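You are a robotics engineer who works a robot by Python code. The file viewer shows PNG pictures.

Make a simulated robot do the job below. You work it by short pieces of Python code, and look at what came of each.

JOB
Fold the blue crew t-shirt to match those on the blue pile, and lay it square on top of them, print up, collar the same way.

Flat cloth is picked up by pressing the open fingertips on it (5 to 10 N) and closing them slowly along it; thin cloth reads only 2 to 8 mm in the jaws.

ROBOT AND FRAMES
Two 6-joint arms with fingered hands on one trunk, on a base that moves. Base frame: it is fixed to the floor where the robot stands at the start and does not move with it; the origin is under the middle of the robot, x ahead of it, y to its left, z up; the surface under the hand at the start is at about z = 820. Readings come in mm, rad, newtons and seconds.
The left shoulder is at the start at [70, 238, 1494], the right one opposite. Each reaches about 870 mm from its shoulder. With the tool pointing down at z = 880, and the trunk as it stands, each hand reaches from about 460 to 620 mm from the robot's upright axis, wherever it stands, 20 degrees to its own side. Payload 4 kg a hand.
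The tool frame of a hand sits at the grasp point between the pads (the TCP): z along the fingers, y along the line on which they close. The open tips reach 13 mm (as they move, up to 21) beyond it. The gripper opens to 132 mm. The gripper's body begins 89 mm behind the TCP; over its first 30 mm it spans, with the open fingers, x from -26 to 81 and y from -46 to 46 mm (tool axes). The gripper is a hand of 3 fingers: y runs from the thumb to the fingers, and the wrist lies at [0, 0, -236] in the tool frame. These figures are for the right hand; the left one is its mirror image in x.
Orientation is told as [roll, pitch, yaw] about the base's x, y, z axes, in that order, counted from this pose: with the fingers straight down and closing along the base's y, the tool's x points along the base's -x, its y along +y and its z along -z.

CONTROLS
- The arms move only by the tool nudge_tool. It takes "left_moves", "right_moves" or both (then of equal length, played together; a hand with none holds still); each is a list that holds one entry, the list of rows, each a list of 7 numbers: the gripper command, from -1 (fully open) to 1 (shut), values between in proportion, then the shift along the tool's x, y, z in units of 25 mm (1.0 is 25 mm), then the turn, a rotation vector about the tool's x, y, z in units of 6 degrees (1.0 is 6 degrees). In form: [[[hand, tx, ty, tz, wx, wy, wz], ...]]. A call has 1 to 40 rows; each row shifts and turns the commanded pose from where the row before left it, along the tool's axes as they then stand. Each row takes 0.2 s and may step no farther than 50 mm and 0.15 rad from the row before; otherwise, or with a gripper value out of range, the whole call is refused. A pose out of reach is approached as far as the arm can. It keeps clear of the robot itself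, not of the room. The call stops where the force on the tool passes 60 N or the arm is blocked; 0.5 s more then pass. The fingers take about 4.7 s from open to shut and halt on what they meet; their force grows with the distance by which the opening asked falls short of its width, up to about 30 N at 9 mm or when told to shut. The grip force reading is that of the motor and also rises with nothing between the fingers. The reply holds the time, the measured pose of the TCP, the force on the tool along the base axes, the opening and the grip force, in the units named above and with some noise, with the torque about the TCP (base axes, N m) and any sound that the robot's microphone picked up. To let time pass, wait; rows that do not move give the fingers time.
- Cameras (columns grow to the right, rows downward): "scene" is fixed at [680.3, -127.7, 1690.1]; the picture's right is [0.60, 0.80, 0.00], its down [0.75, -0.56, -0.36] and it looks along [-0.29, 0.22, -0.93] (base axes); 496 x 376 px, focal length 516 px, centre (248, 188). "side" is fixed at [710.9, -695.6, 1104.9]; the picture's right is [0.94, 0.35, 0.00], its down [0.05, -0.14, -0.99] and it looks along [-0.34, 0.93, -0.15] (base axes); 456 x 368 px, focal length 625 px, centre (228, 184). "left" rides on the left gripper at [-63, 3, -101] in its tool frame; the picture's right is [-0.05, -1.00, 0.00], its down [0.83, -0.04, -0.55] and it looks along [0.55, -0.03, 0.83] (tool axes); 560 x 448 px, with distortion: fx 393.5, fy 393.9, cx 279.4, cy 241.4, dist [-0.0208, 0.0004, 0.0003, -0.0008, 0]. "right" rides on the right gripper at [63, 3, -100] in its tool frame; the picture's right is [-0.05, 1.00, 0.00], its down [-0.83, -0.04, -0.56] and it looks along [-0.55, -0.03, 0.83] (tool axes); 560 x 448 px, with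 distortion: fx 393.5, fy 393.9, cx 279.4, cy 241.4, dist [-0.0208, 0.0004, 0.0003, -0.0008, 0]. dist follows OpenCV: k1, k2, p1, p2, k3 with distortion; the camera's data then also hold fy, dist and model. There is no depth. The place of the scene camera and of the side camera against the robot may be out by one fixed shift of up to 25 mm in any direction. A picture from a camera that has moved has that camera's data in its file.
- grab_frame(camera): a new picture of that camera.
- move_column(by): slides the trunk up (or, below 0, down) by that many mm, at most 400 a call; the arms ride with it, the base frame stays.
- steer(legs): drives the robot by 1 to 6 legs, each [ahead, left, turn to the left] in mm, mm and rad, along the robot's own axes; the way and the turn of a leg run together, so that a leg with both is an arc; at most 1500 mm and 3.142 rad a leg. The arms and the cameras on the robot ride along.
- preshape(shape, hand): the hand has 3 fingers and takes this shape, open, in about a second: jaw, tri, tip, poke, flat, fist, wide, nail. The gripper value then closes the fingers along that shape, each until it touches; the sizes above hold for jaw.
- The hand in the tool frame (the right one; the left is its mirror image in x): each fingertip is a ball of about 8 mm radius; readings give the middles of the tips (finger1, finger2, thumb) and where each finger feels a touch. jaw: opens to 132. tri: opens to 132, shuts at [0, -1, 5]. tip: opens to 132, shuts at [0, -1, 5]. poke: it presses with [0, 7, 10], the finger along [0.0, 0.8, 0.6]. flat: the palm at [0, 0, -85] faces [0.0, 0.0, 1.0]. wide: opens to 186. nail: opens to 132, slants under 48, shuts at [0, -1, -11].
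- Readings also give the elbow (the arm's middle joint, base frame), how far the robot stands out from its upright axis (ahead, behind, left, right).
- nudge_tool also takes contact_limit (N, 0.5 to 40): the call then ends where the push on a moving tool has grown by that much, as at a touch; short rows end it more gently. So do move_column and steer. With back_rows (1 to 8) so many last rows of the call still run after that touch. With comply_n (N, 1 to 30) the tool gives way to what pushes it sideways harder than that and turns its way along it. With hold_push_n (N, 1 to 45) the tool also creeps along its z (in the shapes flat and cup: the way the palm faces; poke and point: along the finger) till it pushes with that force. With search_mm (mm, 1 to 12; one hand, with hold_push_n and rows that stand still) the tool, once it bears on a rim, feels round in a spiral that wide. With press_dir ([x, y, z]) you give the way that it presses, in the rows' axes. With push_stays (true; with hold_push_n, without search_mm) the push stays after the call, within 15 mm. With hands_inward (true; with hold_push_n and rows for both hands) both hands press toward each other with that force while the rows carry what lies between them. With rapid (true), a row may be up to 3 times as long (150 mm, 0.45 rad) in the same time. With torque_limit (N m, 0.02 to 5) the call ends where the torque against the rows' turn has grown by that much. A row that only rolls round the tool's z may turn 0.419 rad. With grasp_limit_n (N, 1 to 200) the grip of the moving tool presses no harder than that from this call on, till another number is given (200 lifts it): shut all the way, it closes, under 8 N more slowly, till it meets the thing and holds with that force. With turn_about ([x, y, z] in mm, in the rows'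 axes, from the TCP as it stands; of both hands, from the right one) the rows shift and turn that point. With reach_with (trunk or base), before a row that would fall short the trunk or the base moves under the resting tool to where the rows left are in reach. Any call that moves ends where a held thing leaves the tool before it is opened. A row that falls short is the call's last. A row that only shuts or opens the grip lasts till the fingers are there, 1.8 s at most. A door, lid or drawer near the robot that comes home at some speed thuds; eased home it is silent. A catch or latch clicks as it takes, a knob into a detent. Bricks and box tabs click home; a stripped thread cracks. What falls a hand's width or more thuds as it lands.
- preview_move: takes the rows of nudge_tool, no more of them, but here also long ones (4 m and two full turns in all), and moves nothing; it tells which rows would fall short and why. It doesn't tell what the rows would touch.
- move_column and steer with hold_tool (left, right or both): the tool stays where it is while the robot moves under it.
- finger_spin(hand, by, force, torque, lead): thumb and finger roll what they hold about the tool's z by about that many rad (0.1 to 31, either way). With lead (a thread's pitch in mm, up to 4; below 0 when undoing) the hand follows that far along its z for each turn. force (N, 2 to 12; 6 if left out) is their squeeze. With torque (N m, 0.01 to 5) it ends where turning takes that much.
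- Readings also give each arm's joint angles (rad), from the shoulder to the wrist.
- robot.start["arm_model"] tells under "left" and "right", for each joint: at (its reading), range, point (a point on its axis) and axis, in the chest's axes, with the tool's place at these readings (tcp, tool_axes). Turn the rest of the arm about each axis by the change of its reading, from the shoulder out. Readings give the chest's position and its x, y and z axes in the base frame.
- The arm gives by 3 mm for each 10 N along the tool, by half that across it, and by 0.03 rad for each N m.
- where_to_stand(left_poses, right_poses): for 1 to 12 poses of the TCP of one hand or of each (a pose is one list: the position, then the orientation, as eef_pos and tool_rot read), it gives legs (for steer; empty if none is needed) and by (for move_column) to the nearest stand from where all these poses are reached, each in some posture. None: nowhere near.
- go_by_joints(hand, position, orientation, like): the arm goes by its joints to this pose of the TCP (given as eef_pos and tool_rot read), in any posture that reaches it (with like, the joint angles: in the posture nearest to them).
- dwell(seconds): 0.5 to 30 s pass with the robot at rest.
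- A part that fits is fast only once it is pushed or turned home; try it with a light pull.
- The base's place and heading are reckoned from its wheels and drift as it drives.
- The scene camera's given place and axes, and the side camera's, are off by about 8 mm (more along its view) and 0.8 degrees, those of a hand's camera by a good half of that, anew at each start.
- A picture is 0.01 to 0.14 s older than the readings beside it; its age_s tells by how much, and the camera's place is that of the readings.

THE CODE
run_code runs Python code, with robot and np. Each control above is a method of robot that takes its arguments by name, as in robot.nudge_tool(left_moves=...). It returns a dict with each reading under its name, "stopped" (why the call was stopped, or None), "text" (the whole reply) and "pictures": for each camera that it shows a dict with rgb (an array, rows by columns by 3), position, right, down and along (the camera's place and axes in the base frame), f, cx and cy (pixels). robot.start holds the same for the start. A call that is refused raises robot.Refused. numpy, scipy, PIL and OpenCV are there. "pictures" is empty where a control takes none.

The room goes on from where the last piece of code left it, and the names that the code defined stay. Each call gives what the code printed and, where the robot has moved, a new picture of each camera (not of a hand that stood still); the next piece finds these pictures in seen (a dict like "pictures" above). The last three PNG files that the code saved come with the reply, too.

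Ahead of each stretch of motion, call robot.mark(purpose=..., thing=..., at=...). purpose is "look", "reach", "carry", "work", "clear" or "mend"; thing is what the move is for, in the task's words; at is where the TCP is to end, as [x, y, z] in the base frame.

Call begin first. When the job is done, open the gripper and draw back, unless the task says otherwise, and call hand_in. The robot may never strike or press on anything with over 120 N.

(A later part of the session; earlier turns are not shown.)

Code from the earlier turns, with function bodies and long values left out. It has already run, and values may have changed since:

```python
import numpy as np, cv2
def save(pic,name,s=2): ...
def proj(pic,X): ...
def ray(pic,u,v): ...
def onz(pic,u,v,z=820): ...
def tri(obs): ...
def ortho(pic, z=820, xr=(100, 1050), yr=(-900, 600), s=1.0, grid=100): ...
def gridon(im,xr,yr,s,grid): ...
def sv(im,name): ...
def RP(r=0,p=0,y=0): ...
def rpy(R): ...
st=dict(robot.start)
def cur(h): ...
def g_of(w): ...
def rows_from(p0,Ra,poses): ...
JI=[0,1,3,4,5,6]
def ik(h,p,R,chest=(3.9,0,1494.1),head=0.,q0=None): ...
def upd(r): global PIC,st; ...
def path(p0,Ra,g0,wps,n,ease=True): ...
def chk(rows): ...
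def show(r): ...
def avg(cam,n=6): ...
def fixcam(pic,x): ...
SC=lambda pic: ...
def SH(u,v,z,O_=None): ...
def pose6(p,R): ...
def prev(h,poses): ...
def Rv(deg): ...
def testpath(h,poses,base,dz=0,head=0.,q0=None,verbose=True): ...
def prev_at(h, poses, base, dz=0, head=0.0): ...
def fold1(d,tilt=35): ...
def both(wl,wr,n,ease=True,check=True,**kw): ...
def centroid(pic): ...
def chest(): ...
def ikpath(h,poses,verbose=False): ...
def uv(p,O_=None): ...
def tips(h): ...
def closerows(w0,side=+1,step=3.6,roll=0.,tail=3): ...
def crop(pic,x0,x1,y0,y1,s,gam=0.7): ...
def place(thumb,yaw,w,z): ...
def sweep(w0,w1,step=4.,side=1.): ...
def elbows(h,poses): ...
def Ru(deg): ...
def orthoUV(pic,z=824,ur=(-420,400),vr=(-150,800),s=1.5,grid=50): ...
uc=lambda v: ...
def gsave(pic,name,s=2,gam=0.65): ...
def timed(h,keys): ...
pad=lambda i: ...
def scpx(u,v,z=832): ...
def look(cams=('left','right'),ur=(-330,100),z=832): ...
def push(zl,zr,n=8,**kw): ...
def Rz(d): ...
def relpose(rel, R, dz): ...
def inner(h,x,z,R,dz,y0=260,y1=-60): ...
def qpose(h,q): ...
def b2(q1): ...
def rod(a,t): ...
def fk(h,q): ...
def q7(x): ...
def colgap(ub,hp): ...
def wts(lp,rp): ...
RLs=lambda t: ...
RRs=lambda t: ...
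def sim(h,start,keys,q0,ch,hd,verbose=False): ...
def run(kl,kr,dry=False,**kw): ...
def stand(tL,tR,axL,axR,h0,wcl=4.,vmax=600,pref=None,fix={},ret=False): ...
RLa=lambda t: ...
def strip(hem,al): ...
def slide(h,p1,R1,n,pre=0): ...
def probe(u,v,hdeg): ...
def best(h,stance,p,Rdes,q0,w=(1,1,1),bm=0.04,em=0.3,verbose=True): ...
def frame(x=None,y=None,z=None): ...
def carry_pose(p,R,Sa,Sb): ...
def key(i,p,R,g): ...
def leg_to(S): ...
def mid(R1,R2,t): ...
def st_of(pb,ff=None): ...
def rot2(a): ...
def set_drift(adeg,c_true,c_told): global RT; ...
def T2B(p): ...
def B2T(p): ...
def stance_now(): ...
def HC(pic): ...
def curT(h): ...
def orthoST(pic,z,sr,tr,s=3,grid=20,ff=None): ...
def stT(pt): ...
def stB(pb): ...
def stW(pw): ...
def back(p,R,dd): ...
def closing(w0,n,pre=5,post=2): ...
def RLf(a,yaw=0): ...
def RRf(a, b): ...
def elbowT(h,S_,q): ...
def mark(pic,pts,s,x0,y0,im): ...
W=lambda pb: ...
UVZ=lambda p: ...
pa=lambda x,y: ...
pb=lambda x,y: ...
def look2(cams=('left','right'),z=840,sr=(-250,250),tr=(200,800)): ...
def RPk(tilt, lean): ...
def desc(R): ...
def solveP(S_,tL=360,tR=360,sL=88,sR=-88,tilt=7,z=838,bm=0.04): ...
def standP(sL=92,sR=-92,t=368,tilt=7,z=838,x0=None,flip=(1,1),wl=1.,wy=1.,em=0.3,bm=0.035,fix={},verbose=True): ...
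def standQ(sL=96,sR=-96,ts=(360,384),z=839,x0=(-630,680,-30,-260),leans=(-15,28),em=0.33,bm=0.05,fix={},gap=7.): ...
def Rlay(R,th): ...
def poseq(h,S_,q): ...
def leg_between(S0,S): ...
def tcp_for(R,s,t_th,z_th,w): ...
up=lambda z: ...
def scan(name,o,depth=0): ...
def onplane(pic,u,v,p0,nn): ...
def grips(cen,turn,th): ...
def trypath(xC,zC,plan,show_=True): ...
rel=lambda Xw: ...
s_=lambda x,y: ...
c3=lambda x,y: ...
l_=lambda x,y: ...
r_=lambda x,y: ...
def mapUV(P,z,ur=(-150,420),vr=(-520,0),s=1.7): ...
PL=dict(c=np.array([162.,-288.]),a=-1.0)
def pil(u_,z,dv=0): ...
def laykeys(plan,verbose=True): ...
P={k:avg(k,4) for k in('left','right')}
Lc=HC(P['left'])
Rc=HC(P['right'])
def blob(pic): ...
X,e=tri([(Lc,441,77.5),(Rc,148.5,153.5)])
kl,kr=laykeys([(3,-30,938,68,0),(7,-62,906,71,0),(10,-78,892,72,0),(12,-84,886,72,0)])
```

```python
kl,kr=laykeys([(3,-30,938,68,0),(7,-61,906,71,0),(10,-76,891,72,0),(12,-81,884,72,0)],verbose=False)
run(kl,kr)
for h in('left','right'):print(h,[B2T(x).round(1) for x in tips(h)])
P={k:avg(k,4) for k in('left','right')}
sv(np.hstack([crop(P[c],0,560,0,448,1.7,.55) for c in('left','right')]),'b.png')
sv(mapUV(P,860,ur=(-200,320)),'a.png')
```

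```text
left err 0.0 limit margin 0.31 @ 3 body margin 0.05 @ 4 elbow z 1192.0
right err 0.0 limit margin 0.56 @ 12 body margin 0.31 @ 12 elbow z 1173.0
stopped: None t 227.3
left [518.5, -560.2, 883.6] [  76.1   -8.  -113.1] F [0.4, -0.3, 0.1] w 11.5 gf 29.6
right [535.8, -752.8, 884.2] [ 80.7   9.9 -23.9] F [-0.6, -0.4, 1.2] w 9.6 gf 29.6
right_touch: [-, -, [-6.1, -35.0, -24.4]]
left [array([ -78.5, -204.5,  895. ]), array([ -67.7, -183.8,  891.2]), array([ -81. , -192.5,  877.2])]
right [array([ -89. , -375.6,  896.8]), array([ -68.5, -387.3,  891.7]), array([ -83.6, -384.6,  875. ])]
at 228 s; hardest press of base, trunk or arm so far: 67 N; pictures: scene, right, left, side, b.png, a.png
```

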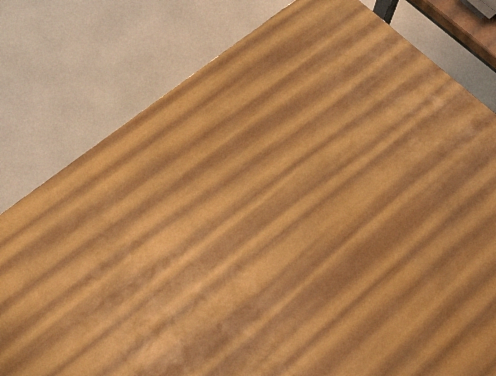

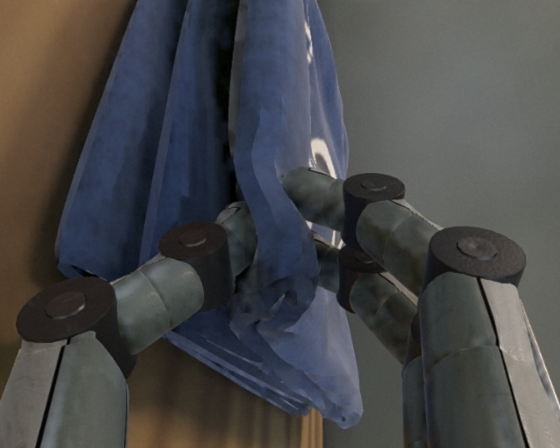

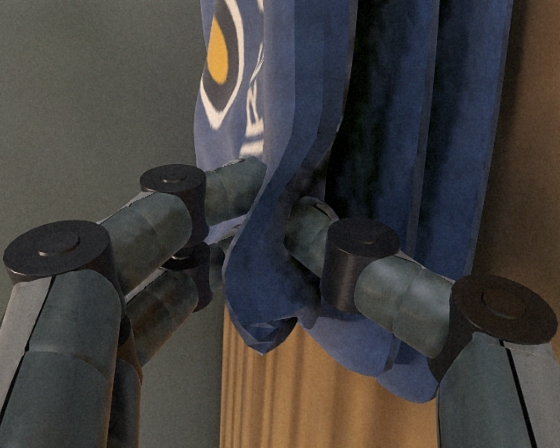

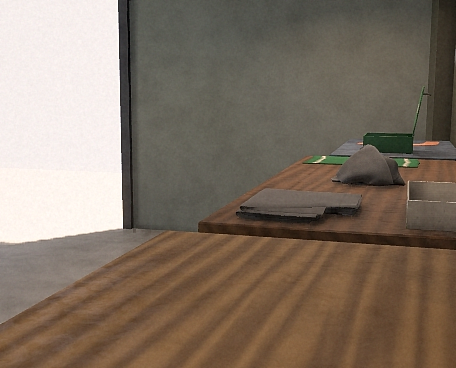

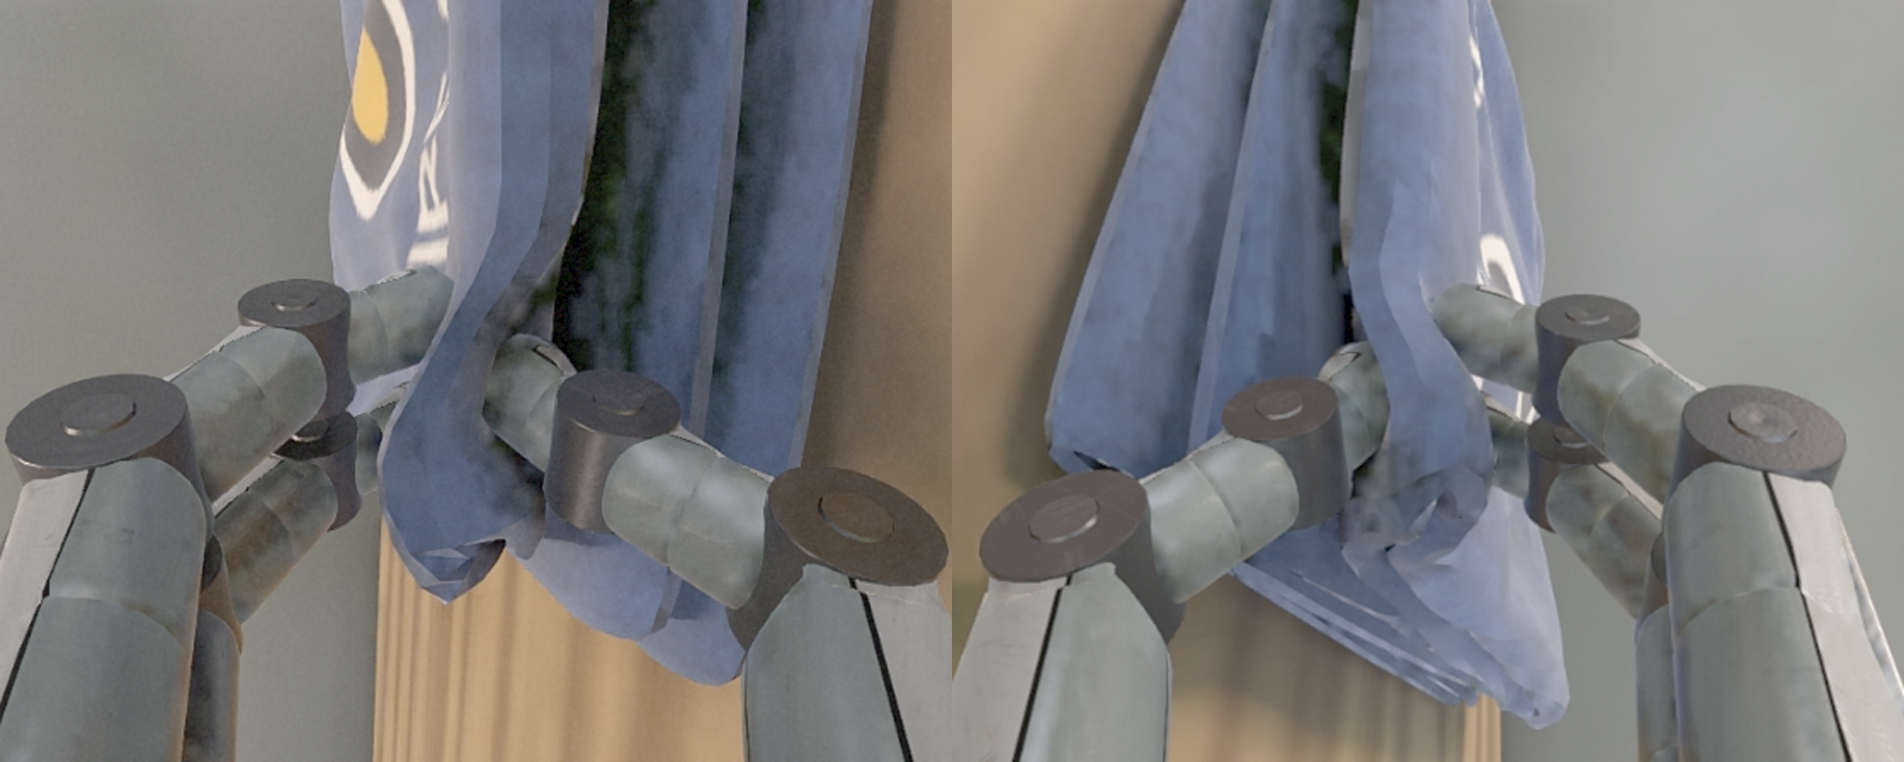

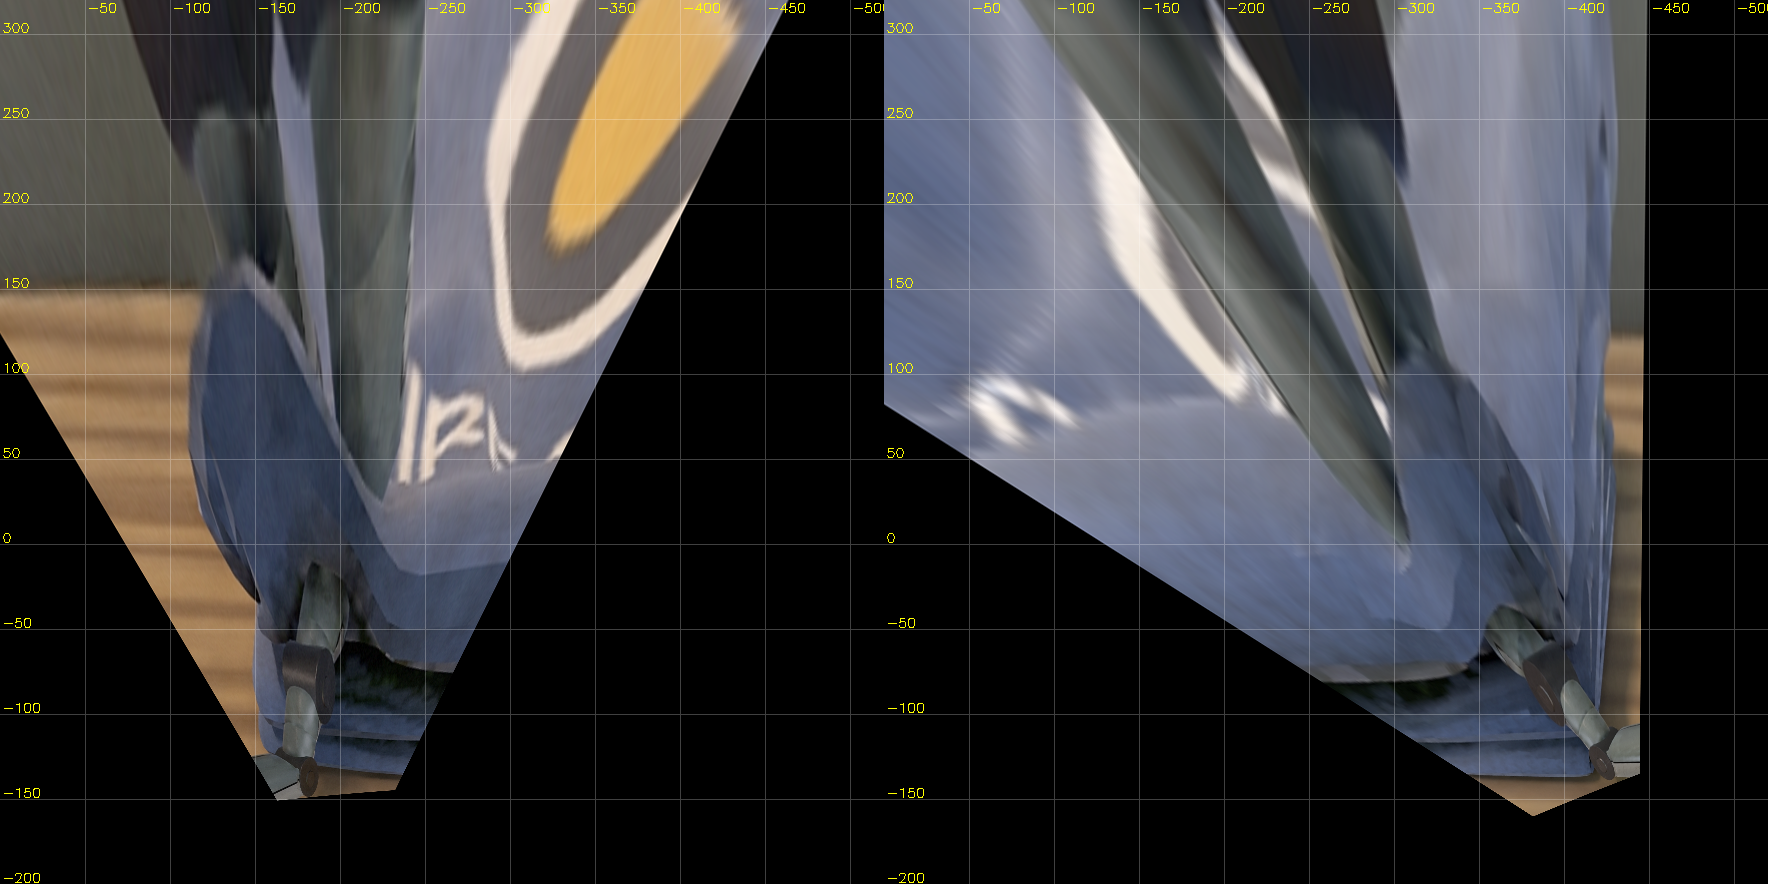

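```python
PD=P
Lc=HC(P['left']);Rc=HC(P['right'])
print('cams',UVZ(Lc['position']),UVZ(Rc['position']))
for z in(846,850,854):print(z,'upper',[UVZ(onz(c,*p,z))[:2] for c,p in((Lc,l_(745,10)),(Lc,l_(706,420)),(Lc,l_(668,610)),(Rc,r_(1268,10)),(Rc,r_(1188,445)))])
for z in(828,832):print(z,'lower',[UVZ(onz(c,*p,z))[:2] for c,p in((Lc,l_(870,10)),(Lc,l_(806,450)),(Lc,l_(742,660)),(Rc,r_(1183,10)),(Rc,r_(1048,420)))])
sv(np.hstack([crop(P['left'],185,285,0,180,6,.7),crop(P['right'],280,380,80,260,6,.7)]),'a.png')
# rays
for z in(885,890,895,900):
    print(z,'yellow',UVZ(onz(Lc,*l_(369,88),z)),'ringL tangent: left cam',UVZ(onz(Lc,*l_(370,218),z)),'right cam',UVZ(onz(Rc,*r_(1495,235),z)),'I of TIRE',UVZ(onz(Lc,*l_(430,250),z-3)))
for t in(200,220,240,260):
    X=Lc['position']+ray(Lc,*l_(369,88))*t
    a=np.linspace(0,6.3,60);C_=X+18.6*np.c_[np.cos(a),np.sin(a),0*a];p=proj(Lc,C_);C2=X+45.5*np.c_[np.cos(a),np.sin(a),0*a]
    print(t,UVZ(X),'yellow len px',np.ptp(p[:,1]).round(1),'ring bottom row',proj(Lc,C2)[:,1].max().round(1),'right cam ring top',proj(Rc,C2)[:,1].min().round(1))
print('seen: len',(143-30)/1.7,'ring bottom',218/1.7,'right ring top',235/1.7)
```

```text
cams [-191.8 -195.9  919.6] [-183.6 -441.8  914.6]
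846 upper [array([ -96.8, -257. ]), array([ -93.2, -189. ]), array([ -85.7, -152.4]), array([ -99.7, -285.1]), array([ -95.2, -397.4])]
850 upper [array([-102. , -253.7]), array([ -98.5, -189.4]), array([ -91.5, -154.7]), array([-104.6, -294.2]), array([-100.3, -400. ])]
854 upper [array([-107.1, -250.4]), array([-103.9, -189.7]), array([ -97.3, -157.1]), array([-109.5, -303.4]), array([-105.5, -402.6])]
828 lower [array([-104.8, -257. ]), array([ -97.8, -184.4]), array([ -85.7, -140.9]), array([-106.9, -288.7]), array([-107.6, -396.8])]
832 lower [array([-108.6, -254.3]), array([-101.9, -184.9]), array([ -90.3, -143.3]), array([-110.4, -295.8]), array([-111.1, -398.8])]
885 yellow [  67.8 -300.   885. ] ringL tangent: left cam [  52.4 -248.4  885. ] right cam [ -13.7 -289.7  885. ] I of TIRE [ -31.  -224.4  882. ]
890 yellow [  30.3 -284.9  890. ] ringL tangent: left cam [  17.1 -240.8  890. ] right cam [ -42.4 -315.4  890. ] I of TIRE [ -52.4 -220.6  887. ]
895 yellow [  -7.2 -269.9  895. ] ringL tangent: left cam [ -18.2 -233.2  895. ] right cam [ -71.1 -341.1  895. ] I of TIRE [ -73.8 -216.8  892. ]
900 yellow [ -44.7 -254.9  900. ] ringL tangent: left cam [ -53.5 -225.7  900. ] right cam [ -99.8 -366.8  900. ] I of TIRE [ -95.2 -213.   897. ]
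200 [  -7.6 -269.8  895. ] yellow len px 89.4 ring bottom row 153.1 right cam ring top 31.6
220 [  10.8 -277.1  892.6] yellow len px 81.2 ring bottom row 144.2 right cam ring top 68.9
240 [  29.3 -284.5  890.1] yellow len px 74.4 ring bottom row 136.7 right cam ring top 101.9
260 [  47.7 -291.9  887.7] yellow len px 68.6 ring bottom row 130.4 right cam ring top 131.3
seen: len 66.47058823529412 ring bottom 128.23529411764707 right ring top 138.23529411764707
at 228 s; hardest press of base, trunk or arm so far: 67 N; pictures: a.png
```

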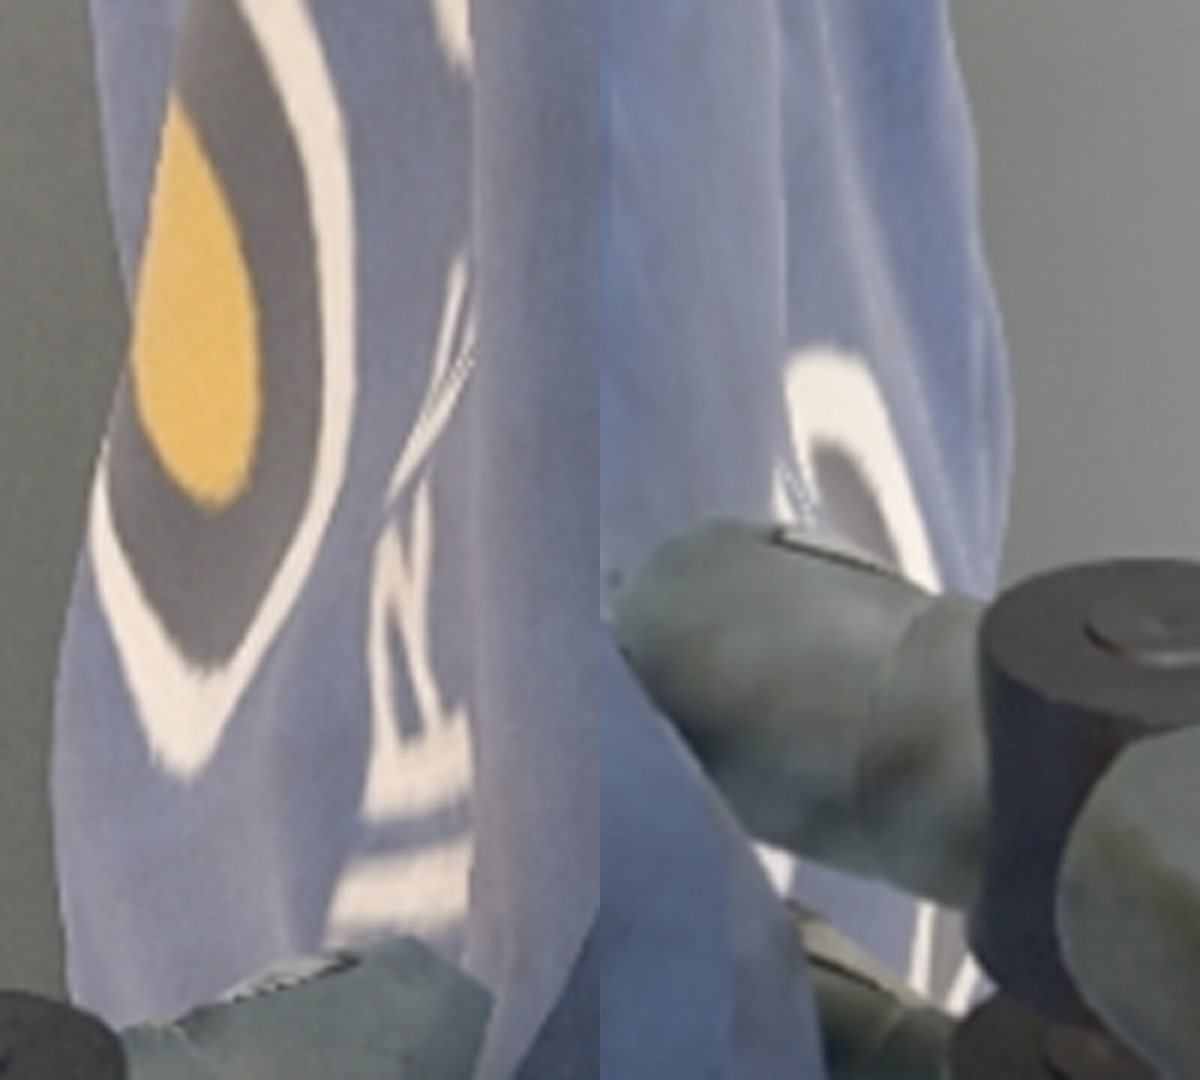

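```python
pL0,RL0=curT('left');pR0,RR0=curT('right')
yL=RL0.apply([0,1,0]);yR=RR0.apply([0,1,0])
pL1=pL0+yL*12+[0,1,1];pR1=pR0+yR*13+[0,0,3]
pL2=pL1+[-42,22,2];pR2=pR1+[-32,-42,4]
kl=[key(2,pL0+[0,0,.5],RL0,g_of(10)),key(7,pL1,RL0,g_of(35)),key(13,pL2,RL0,g_of(38))]
kr=[key(2,pR0+[0,0,2],RR0,g_of(9)),key(7,pR1,RR0,g_of(35)),key(13,pR2,RR0,g_of(38))]
run(kl,kr,dry=True)
robot.mark(purpose='clear',thing='folded blue t-shirt on the pile',at=[float(a) for a in kl[-1][1]])
run(kl,kr)
P={k:avg(k,4) for k in('left','right')}
sv(np.hstack([crop(P[c],0,560,0,448,1.7,.55) for c in('left','right')]),'b.png')
```

```text
left err 0.0 limit margin 0.3 @ 6 body margin 0.04 @ 6 elbow z 1192.0
right err 0.0 limit margin 0.56 @ 1 body margin 0.31 @ 1 elbow z 1173.0
left err 0.0 limit margin 0.3 @ 6 body margin 0.04 @ 6 elbow z 1192.0
right err 0.0 limit margin 0.56 @ 1 body margin 0.31 @ 1 elbow z 1173.0
stopped: None t 230.6
left [476.7, -541.5, 897.6] [  76.1   -7.9 -113.1] F [0.0, 0.3, 0.4] w 35.3 gf 0.0
right [511.9, -797.4, 903.4] [ 81.1   9.7 -23.7] F [1.3, -0.2, -2.0] w 37.2 gf 0.1
at 231 s; hardest press of base, trunk or arm so far: 67 N; pictures: scene, right, left, side, b.png
```

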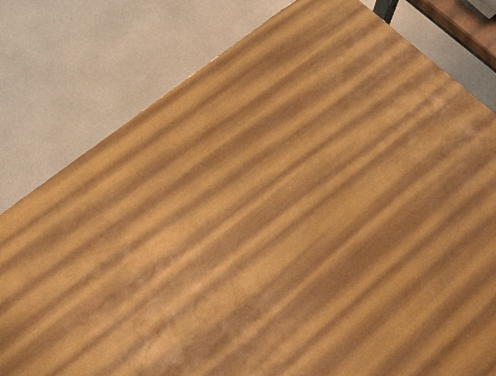

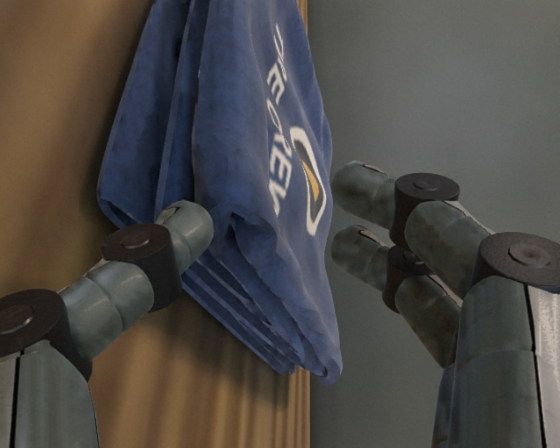

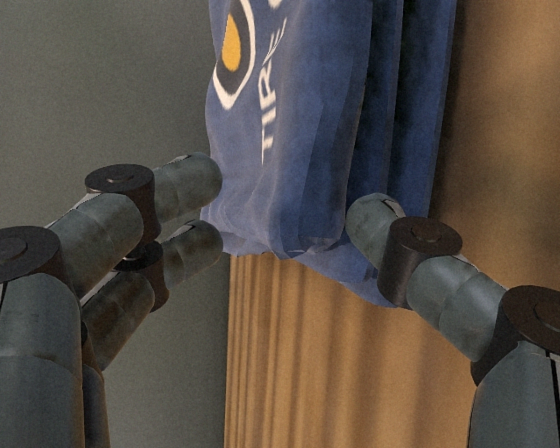

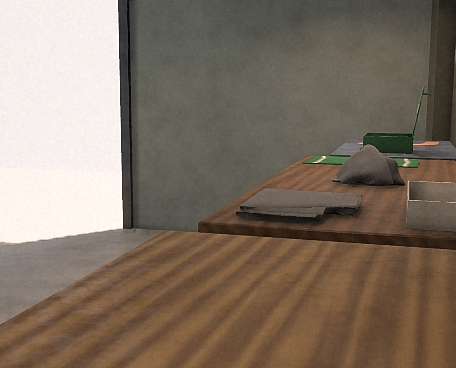

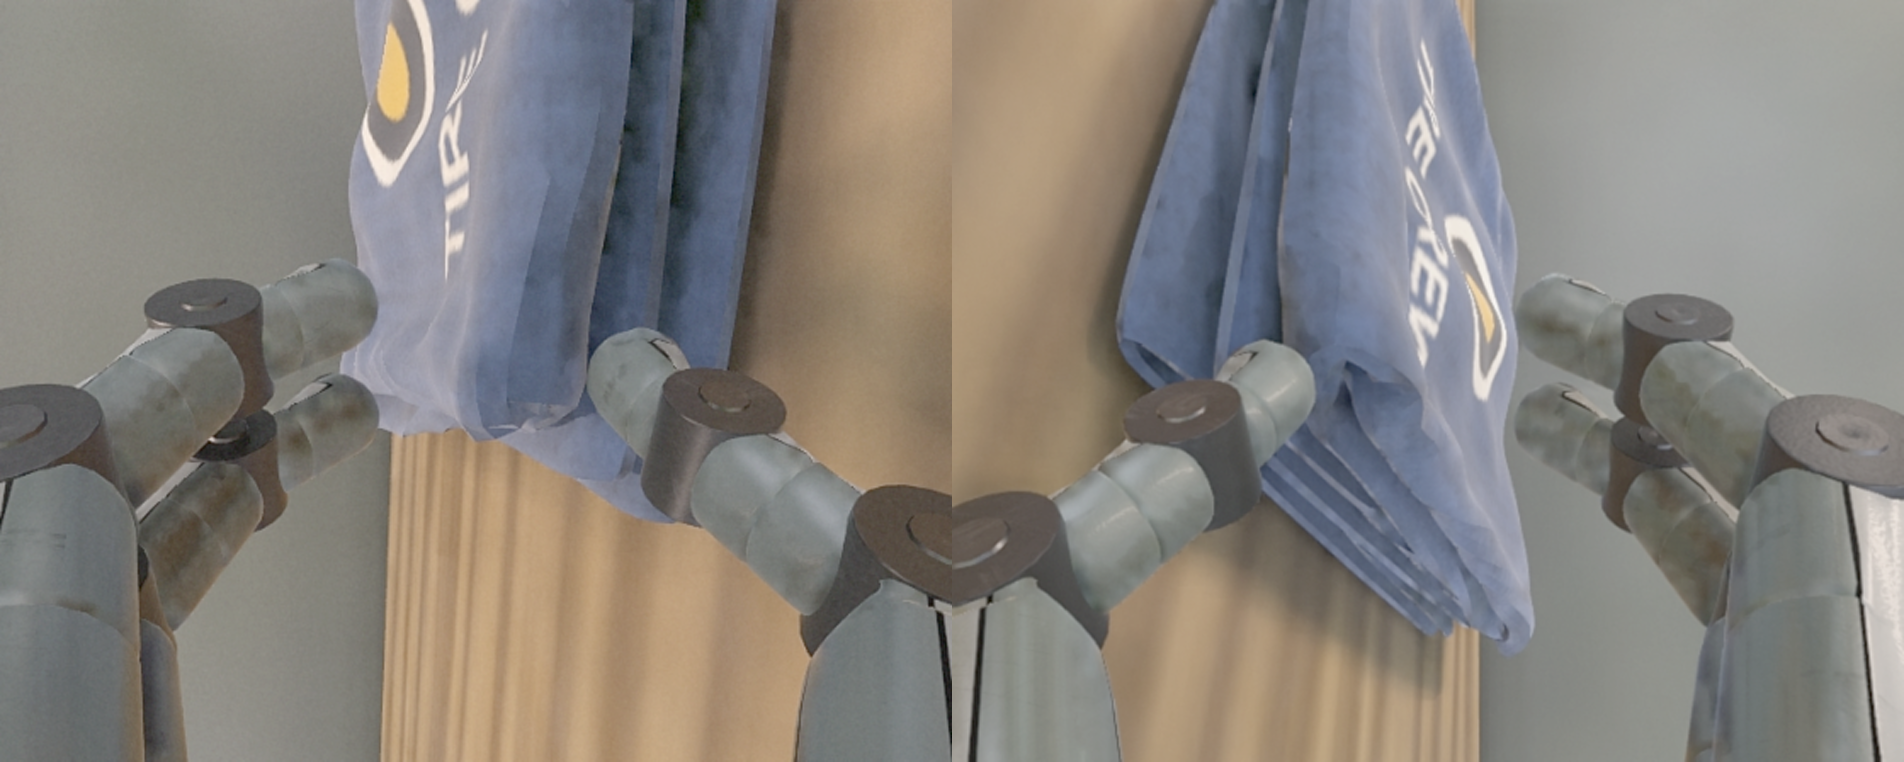

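```python
PE=P
S=stance_now()
pL0,RL0=curT('left');pR0,RR0=curT('right')
def Rview(th,lean): return Rv(-th)*Rz(78.1)*RPk(0,lean)
def campic(h,p,R):
    o=dict(PE[h]);pb,Rb=cur(h);Q=Rz(4.6)*R*Rb.inv()
    o['position']=SH(*p)+Q.apply(PE[h]['position']-pb)
    for k in('right','down','along'):o[k]=Q.apply(PE[h][k])
    return o
corn=np.array([SH(-105,-145,870),SH(-105,-425,870),SH(270,-145,870),SH(270,-425,870)])
qa=np.array(st['left_joint angles'])[JI];qb=np.array(st['right_joint angles'])[JI]
for u_,z,th in((-90,1060,48),(-60,1100,42),(-20,1130,36)):
    pl=np.array([u_,-175,z]);pr=np.array([u_,-410,z])
    a,qa2=best('left',S,pl,Rview(th,-48),[-.2,0,2,.8,-1.3,-.3],bm=.05,em=.2,verbose=False);b,qb2=best('right',S,pr,Rview(th,52),[-.2,.2,2,1.2,-1.3,-.3],bm=0.05,em=.2,verbose=False)
    print(u_,z,th,[round(np.degrees((x*y.inv()).magnitude())) for x,y in((a,Rview(th,-48)),(b,Rview(th,52)))],qa2.round(2),qb2.round(2))
    print('   L',proj(campic('left',pl,a),corn)[:,:2].round().tolist(),'R',proj(campic('right',pr,b),corn)[:,:2].round().tolist())
```

```text
-90 1060 48 [0, 0] [-0.71  0.15  2.21  1.08 -0.91 -0.67] [-0.63  0.48  2.02  1.65 -0.86 -0.89]
   L [[526.0, 326.0], [482.0, -63.0], [188.0, 320.0], [199.0, 115.0]] R [[89.0, 11.0], [29.0, 353.0], [348.0, 167.0], [376.0, 364.0]]
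-60 1100 42 [0, 0] [-0.56  0.19  2.3   0.96 -1.09 -0.34] [-0.53  0.56  2.12  1.53 -0.91 -0.52]
   L [[554.0, 329.0], [510.0, -28.0], [194.0, 321.0], [206.0, 116.0]] R [[64.0, 36.0], [-1.0, 358.0], [344.0, 165.0], [369.0, 363.0]]
-20 1130 36 [0, 0] [-0.35  0.19  2.28  0.93 -1.3  -0.1 ] [-0.34  0.55  2.12  1.43 -1.07 -0.24]
   L [[580.0, 332.0], [535.0, -2.0], [200.0, 323.0], [213.0, 114.0]] R [[41.0, 53.0], [-28.0, 359.0], [339.0, 159.0], [362.0, 361.0]]
at 231 s; hardest press of base, trunk or arm so far: 67 N; pictures: none, as the robot has not moved
```

```python
pl=np.array([-80,-165,1085.]);pr=np.array([-80,-425,1085.]);Ra=Rview(45,-50);Rb=Rview(45,54)
kl=[key(4,pL0*.9+pl*.1+[-6,4,22],mid(RL0,Ra,.2),g_of(60)),key(9,pL0*.4+pl*.6+[-4,6,12],mid(RL0,Ra,.65),g_of(86)),key(14,pl,Ra,g_of(112)),key(18,pl,Ra,-1)]
kr=[key(4,pR0*.9+pr*.1+[-4,-4,22],mid(RR0,Rb,.2),g_of(60)),key(9,pR0*.4+pr*.6+[-4,-4,12],mid(RR0,Rb,.65),g_of(86)),key(14,pr,Rb,g_of(112)),key(18,pr,Rb,-1)]
kl=[key(5,pL0*.9+pl*.1+[-6,4,22],mid(RL0,Ra,.2),g_of(63)),key(11,pL0*.4+pl*.6+[-4,6,12],mid(RL0,Ra,.65),g_of(97)),key(17,pl,Ra,-1)]
kr=[key(5,pR0*.9+pr*.1+[-4,-4,22],mid(RR0,Rb,.2),g_of(63)),key(11,pR0*.4+pr*.6+[-4,-4,12],mid(RR0,Rb,.65),g_of(97)),key(17,pr,Rb,-1)]
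robot.mark(purpose='clear',thing='folded blue t-shirt on the pile',at=[float(a) for a in kl[-1][1]])
run(kl,kr)
P={k:avg(k,6) for k in('left','right')}
sv(np.hstack([crop(P[c],0,560,0,448,1.7,.55) for c in('left','right')]),'b.png')
sv(mapUV(P,878,ur=(-180,380)),'a.png')
```

```text
left err 0.0 limit margin 0.26 @ 17 body margin 0.09 @ 1 elbow z 1212.0
right err 0.0 limit margin 0.47 @ 17 body margin 0.41 @ 1 elbow z 1187.0
stopped: None t 234.6
left [515.9, -533.4, 1085.4] [  55.   -30.2 -121.6] F [-0.1, 0.1, 0.2] w 131.5 gf 0.1
right [542.1, -791.4, 1084.5] [ 62.3  37.3 -36.6] F [0.6, 0.4, -1.7] w 132.0 gf 0.0
at 235 s; hardest press of base, trunk or arm so far: 67 N; pictures: scene, right, left, side, b.png, a.png
```

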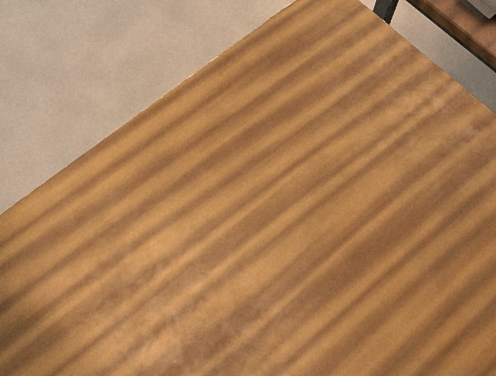

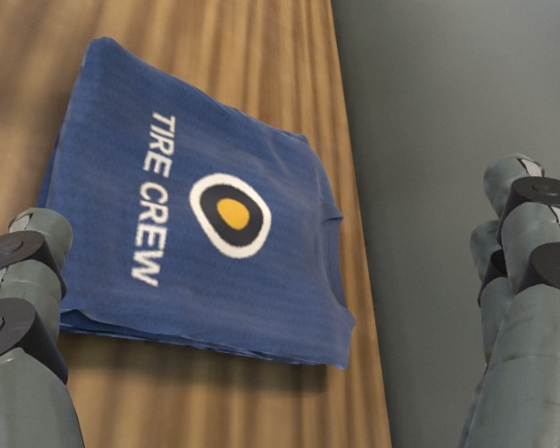

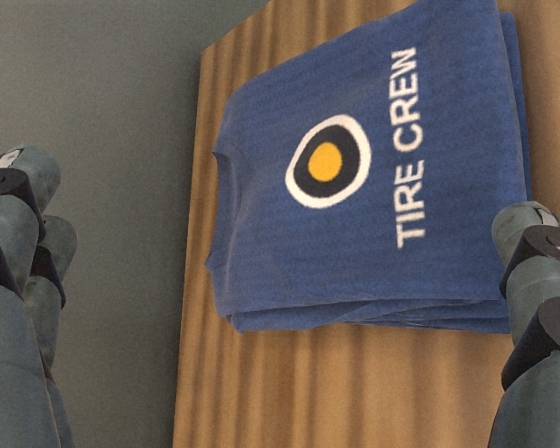

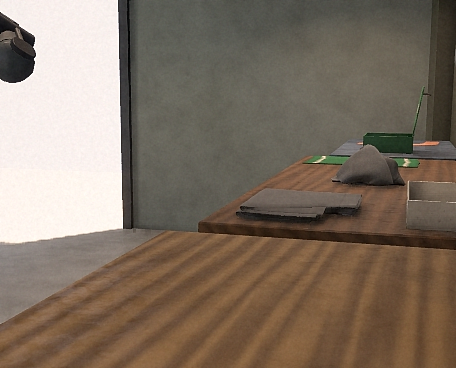

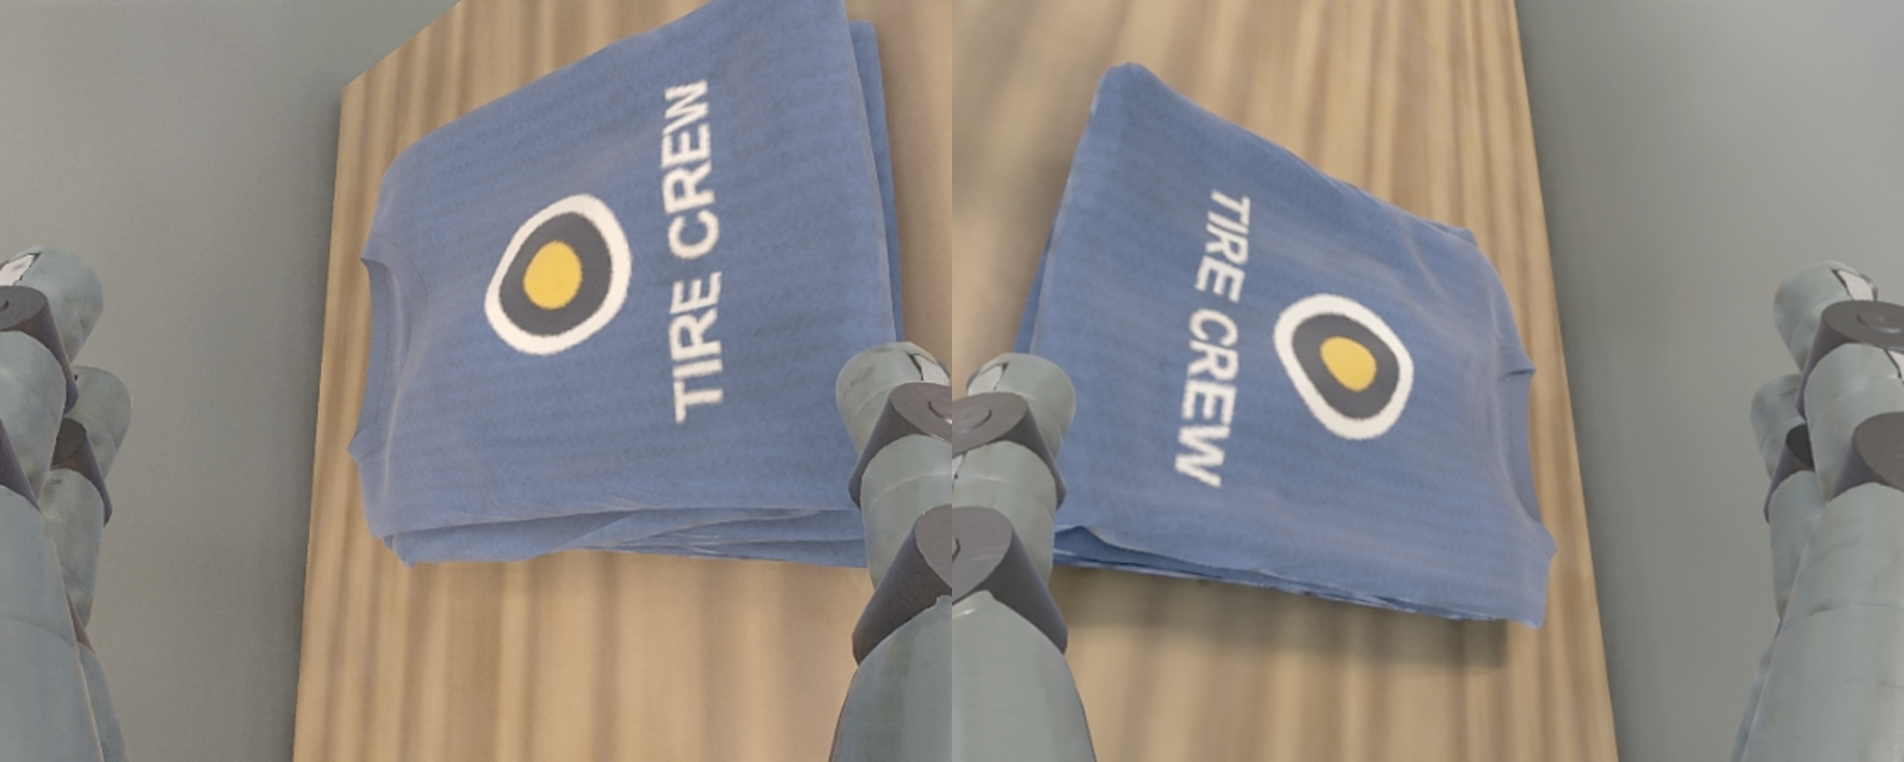

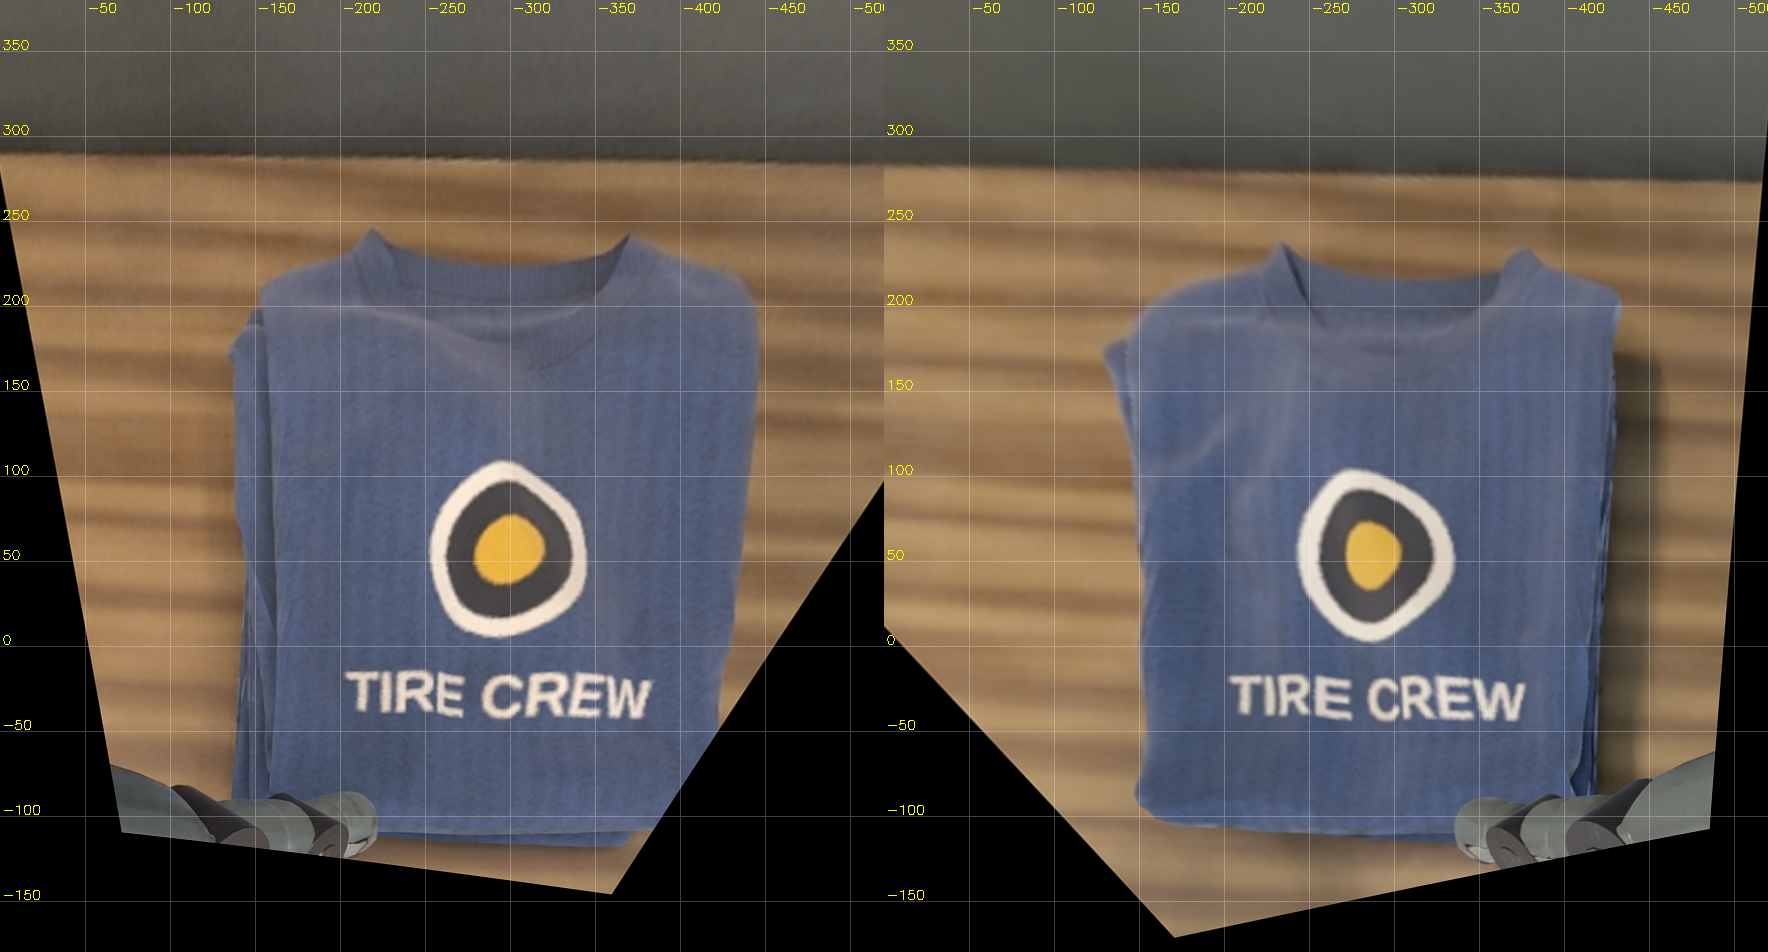

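```python
PZ=P
Lc=HC(P['left']);Rc=HC(P['right']);Q={}
for nm,a,b in(('logo',(552,275),(1348,363)),('tipL',(348,447),(1535,371)),('tipR',(360,260),(1557,549)),('T',(676,420),(1250,198)),('W',(666,92),(1219,485)),('hem corner L',(410,567),(1469,231)),('shoulder R',(392,165),(1538,627)),('shoulder L',(374,536),(1492,268))):
    X,e=tri([(Lc,*l_(*a)),(Rc,*r_(*b))]);Q[nm]=UVZ(X);print(nm,Q[nm],np.round(e,1))
fe=[UVZ(onz(Lc,*l_(*a),872)) for a in((843,3),(872,180),(894,335))]+[UVZ(onz(Rc,*r_(*a),872)) for a in((1100,85),(1060,210),(1030,345))]
print('fold edge',[x[:2] for x in fe])
tm=(Q['tipL']+Q['tipR'])/2
print('length',round(tm[0]-np.mean([x[0] for x in fe[:3]])),'axis angle',np.degrees(np.arctan2(tm[1]-Q['logo'][1],tm[0]-Q['logo'][0])).round(1),'text angle',np.degrees(np.arctan2(Q['W'][0]-Q['T'][0],Q['T'][1]-Q['W'][1])).round(1))
print('left edge',[UVZ(onz(Lc,*l_(*a),878))[:2] for a in((380,536),(560,515),(840,511))],'right edge',[UVZ(onz(Rc,*r_(*a),875))[:2] for a in((1535,627),(1350,590),(1150,543))])
print('pile near edge',[UVZ(onz(Lc,*l_(*a),828))[:2] for a in((877,40),(902,335))],'pile left',[UVZ(onz(Lc,*l_(*a),826))[:2] for a in((600,551),(860,567))])
sv(np.hstack([crop(P['left'],190,560,0,360,2.6,.6),crop(P['right'],20,390,20,380,2.6,.6)]),'a.png')
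```

```text
logo [  47.1 -293.6  888. ] [1.7 1.7]
tipL [ 258.2 -223.1  864.6] [2.8 2.8]
tipR [ 250.9 -374.5  868.9] [2.5 2.5]
T [ -17.1 -203.4  880. ] [1.2 1.2]
W [ -23.6 -377.6  882.8] [0.8 0.8]
hem corner L [ 167.6 -134.2  881.4] [0. 0.]
shoulder R [ 200.9 -432.8  881.8] [1.6 1.6]
shoulder L [ 199.2 -154.1  880.5] [4.4 4.4]
fold edge [array([-106.6, -387.8]), array([-107.6, -296.2]), array([-107.6, -226.8]), array([-103.8, -169.5]), array([-109.1, -255.7]), array([-109.1, -328. ])]
length 362 axis angle -1.4 text angle -2.1
left edge [array([ 203. , -154.3]), array([  53.8, -162.1]), array([ -82.1, -157.8])] right edge [array([ 203.8, -432.1]), array([  55.4, -418.4]), array([ -50., -406.])]
pile near edge [array([-111.5, -394.6]), array([-103.4, -239.6])] pile left [array([  62.9, -144.7]), array([ -74.6, -136.4])]
at 235 s; hardest press of base, trunk or arm so far: 67 N; pictures: a.png
```

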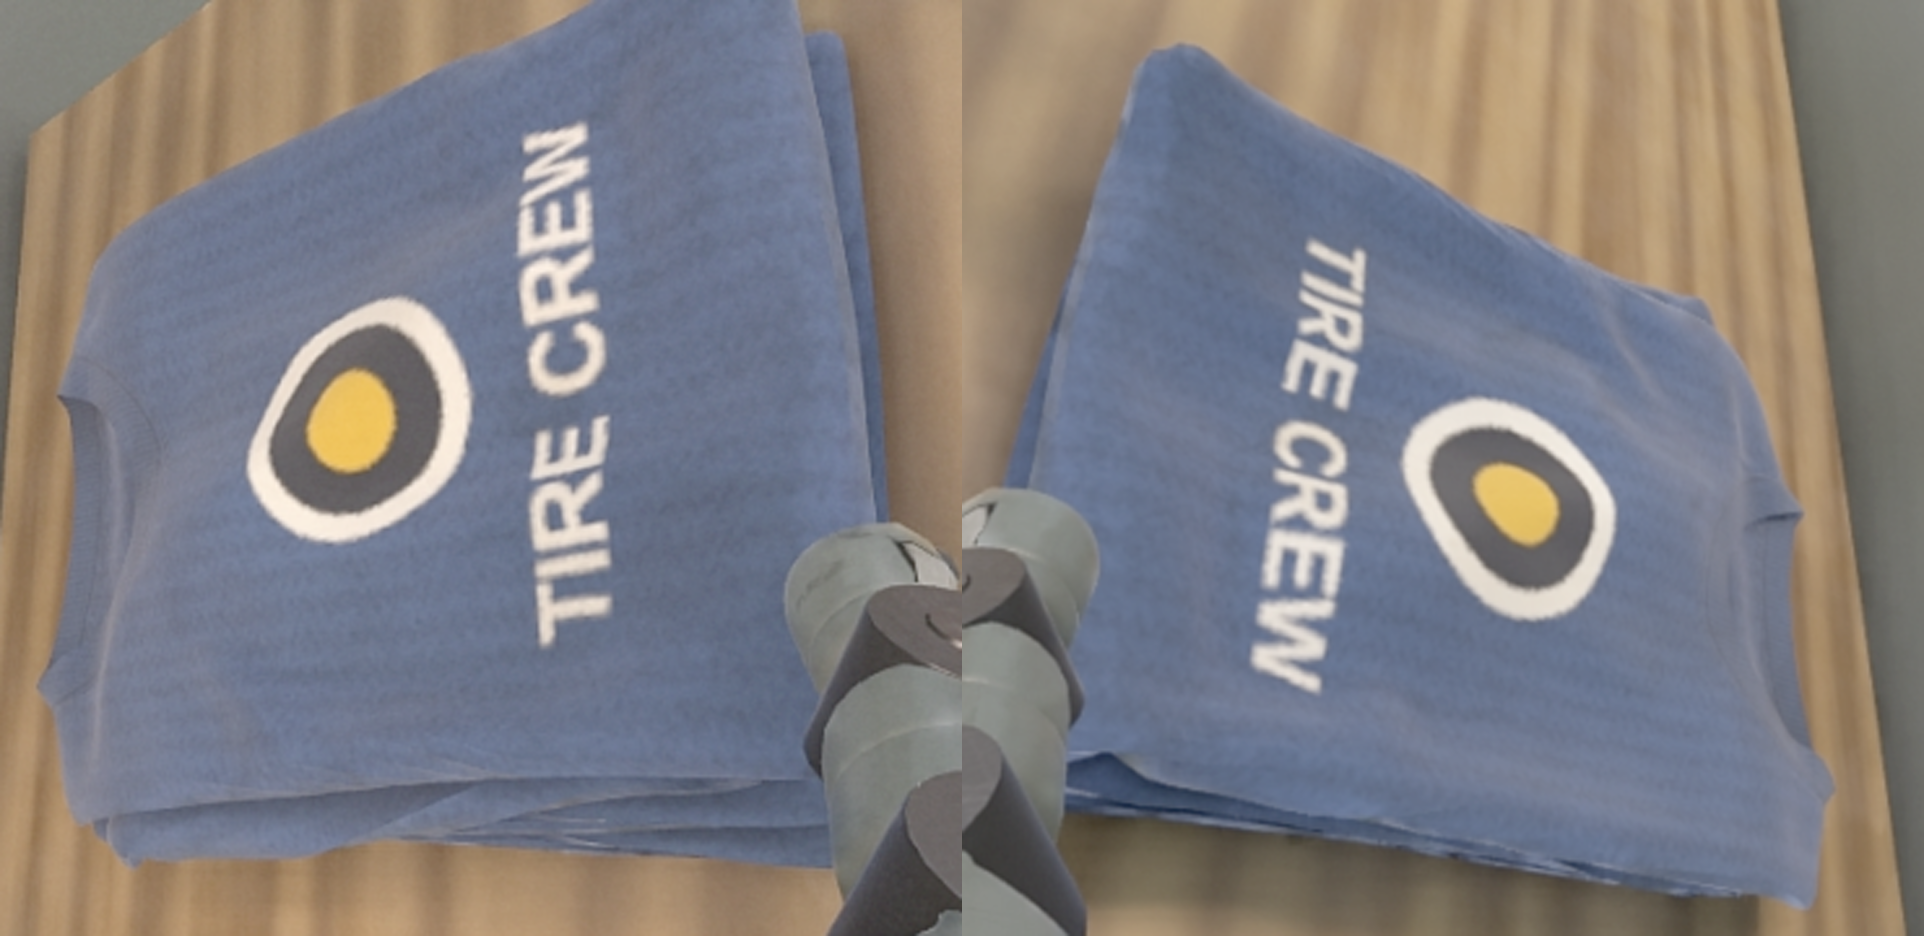

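Request:
hand_in()

```text
Handed in.
```

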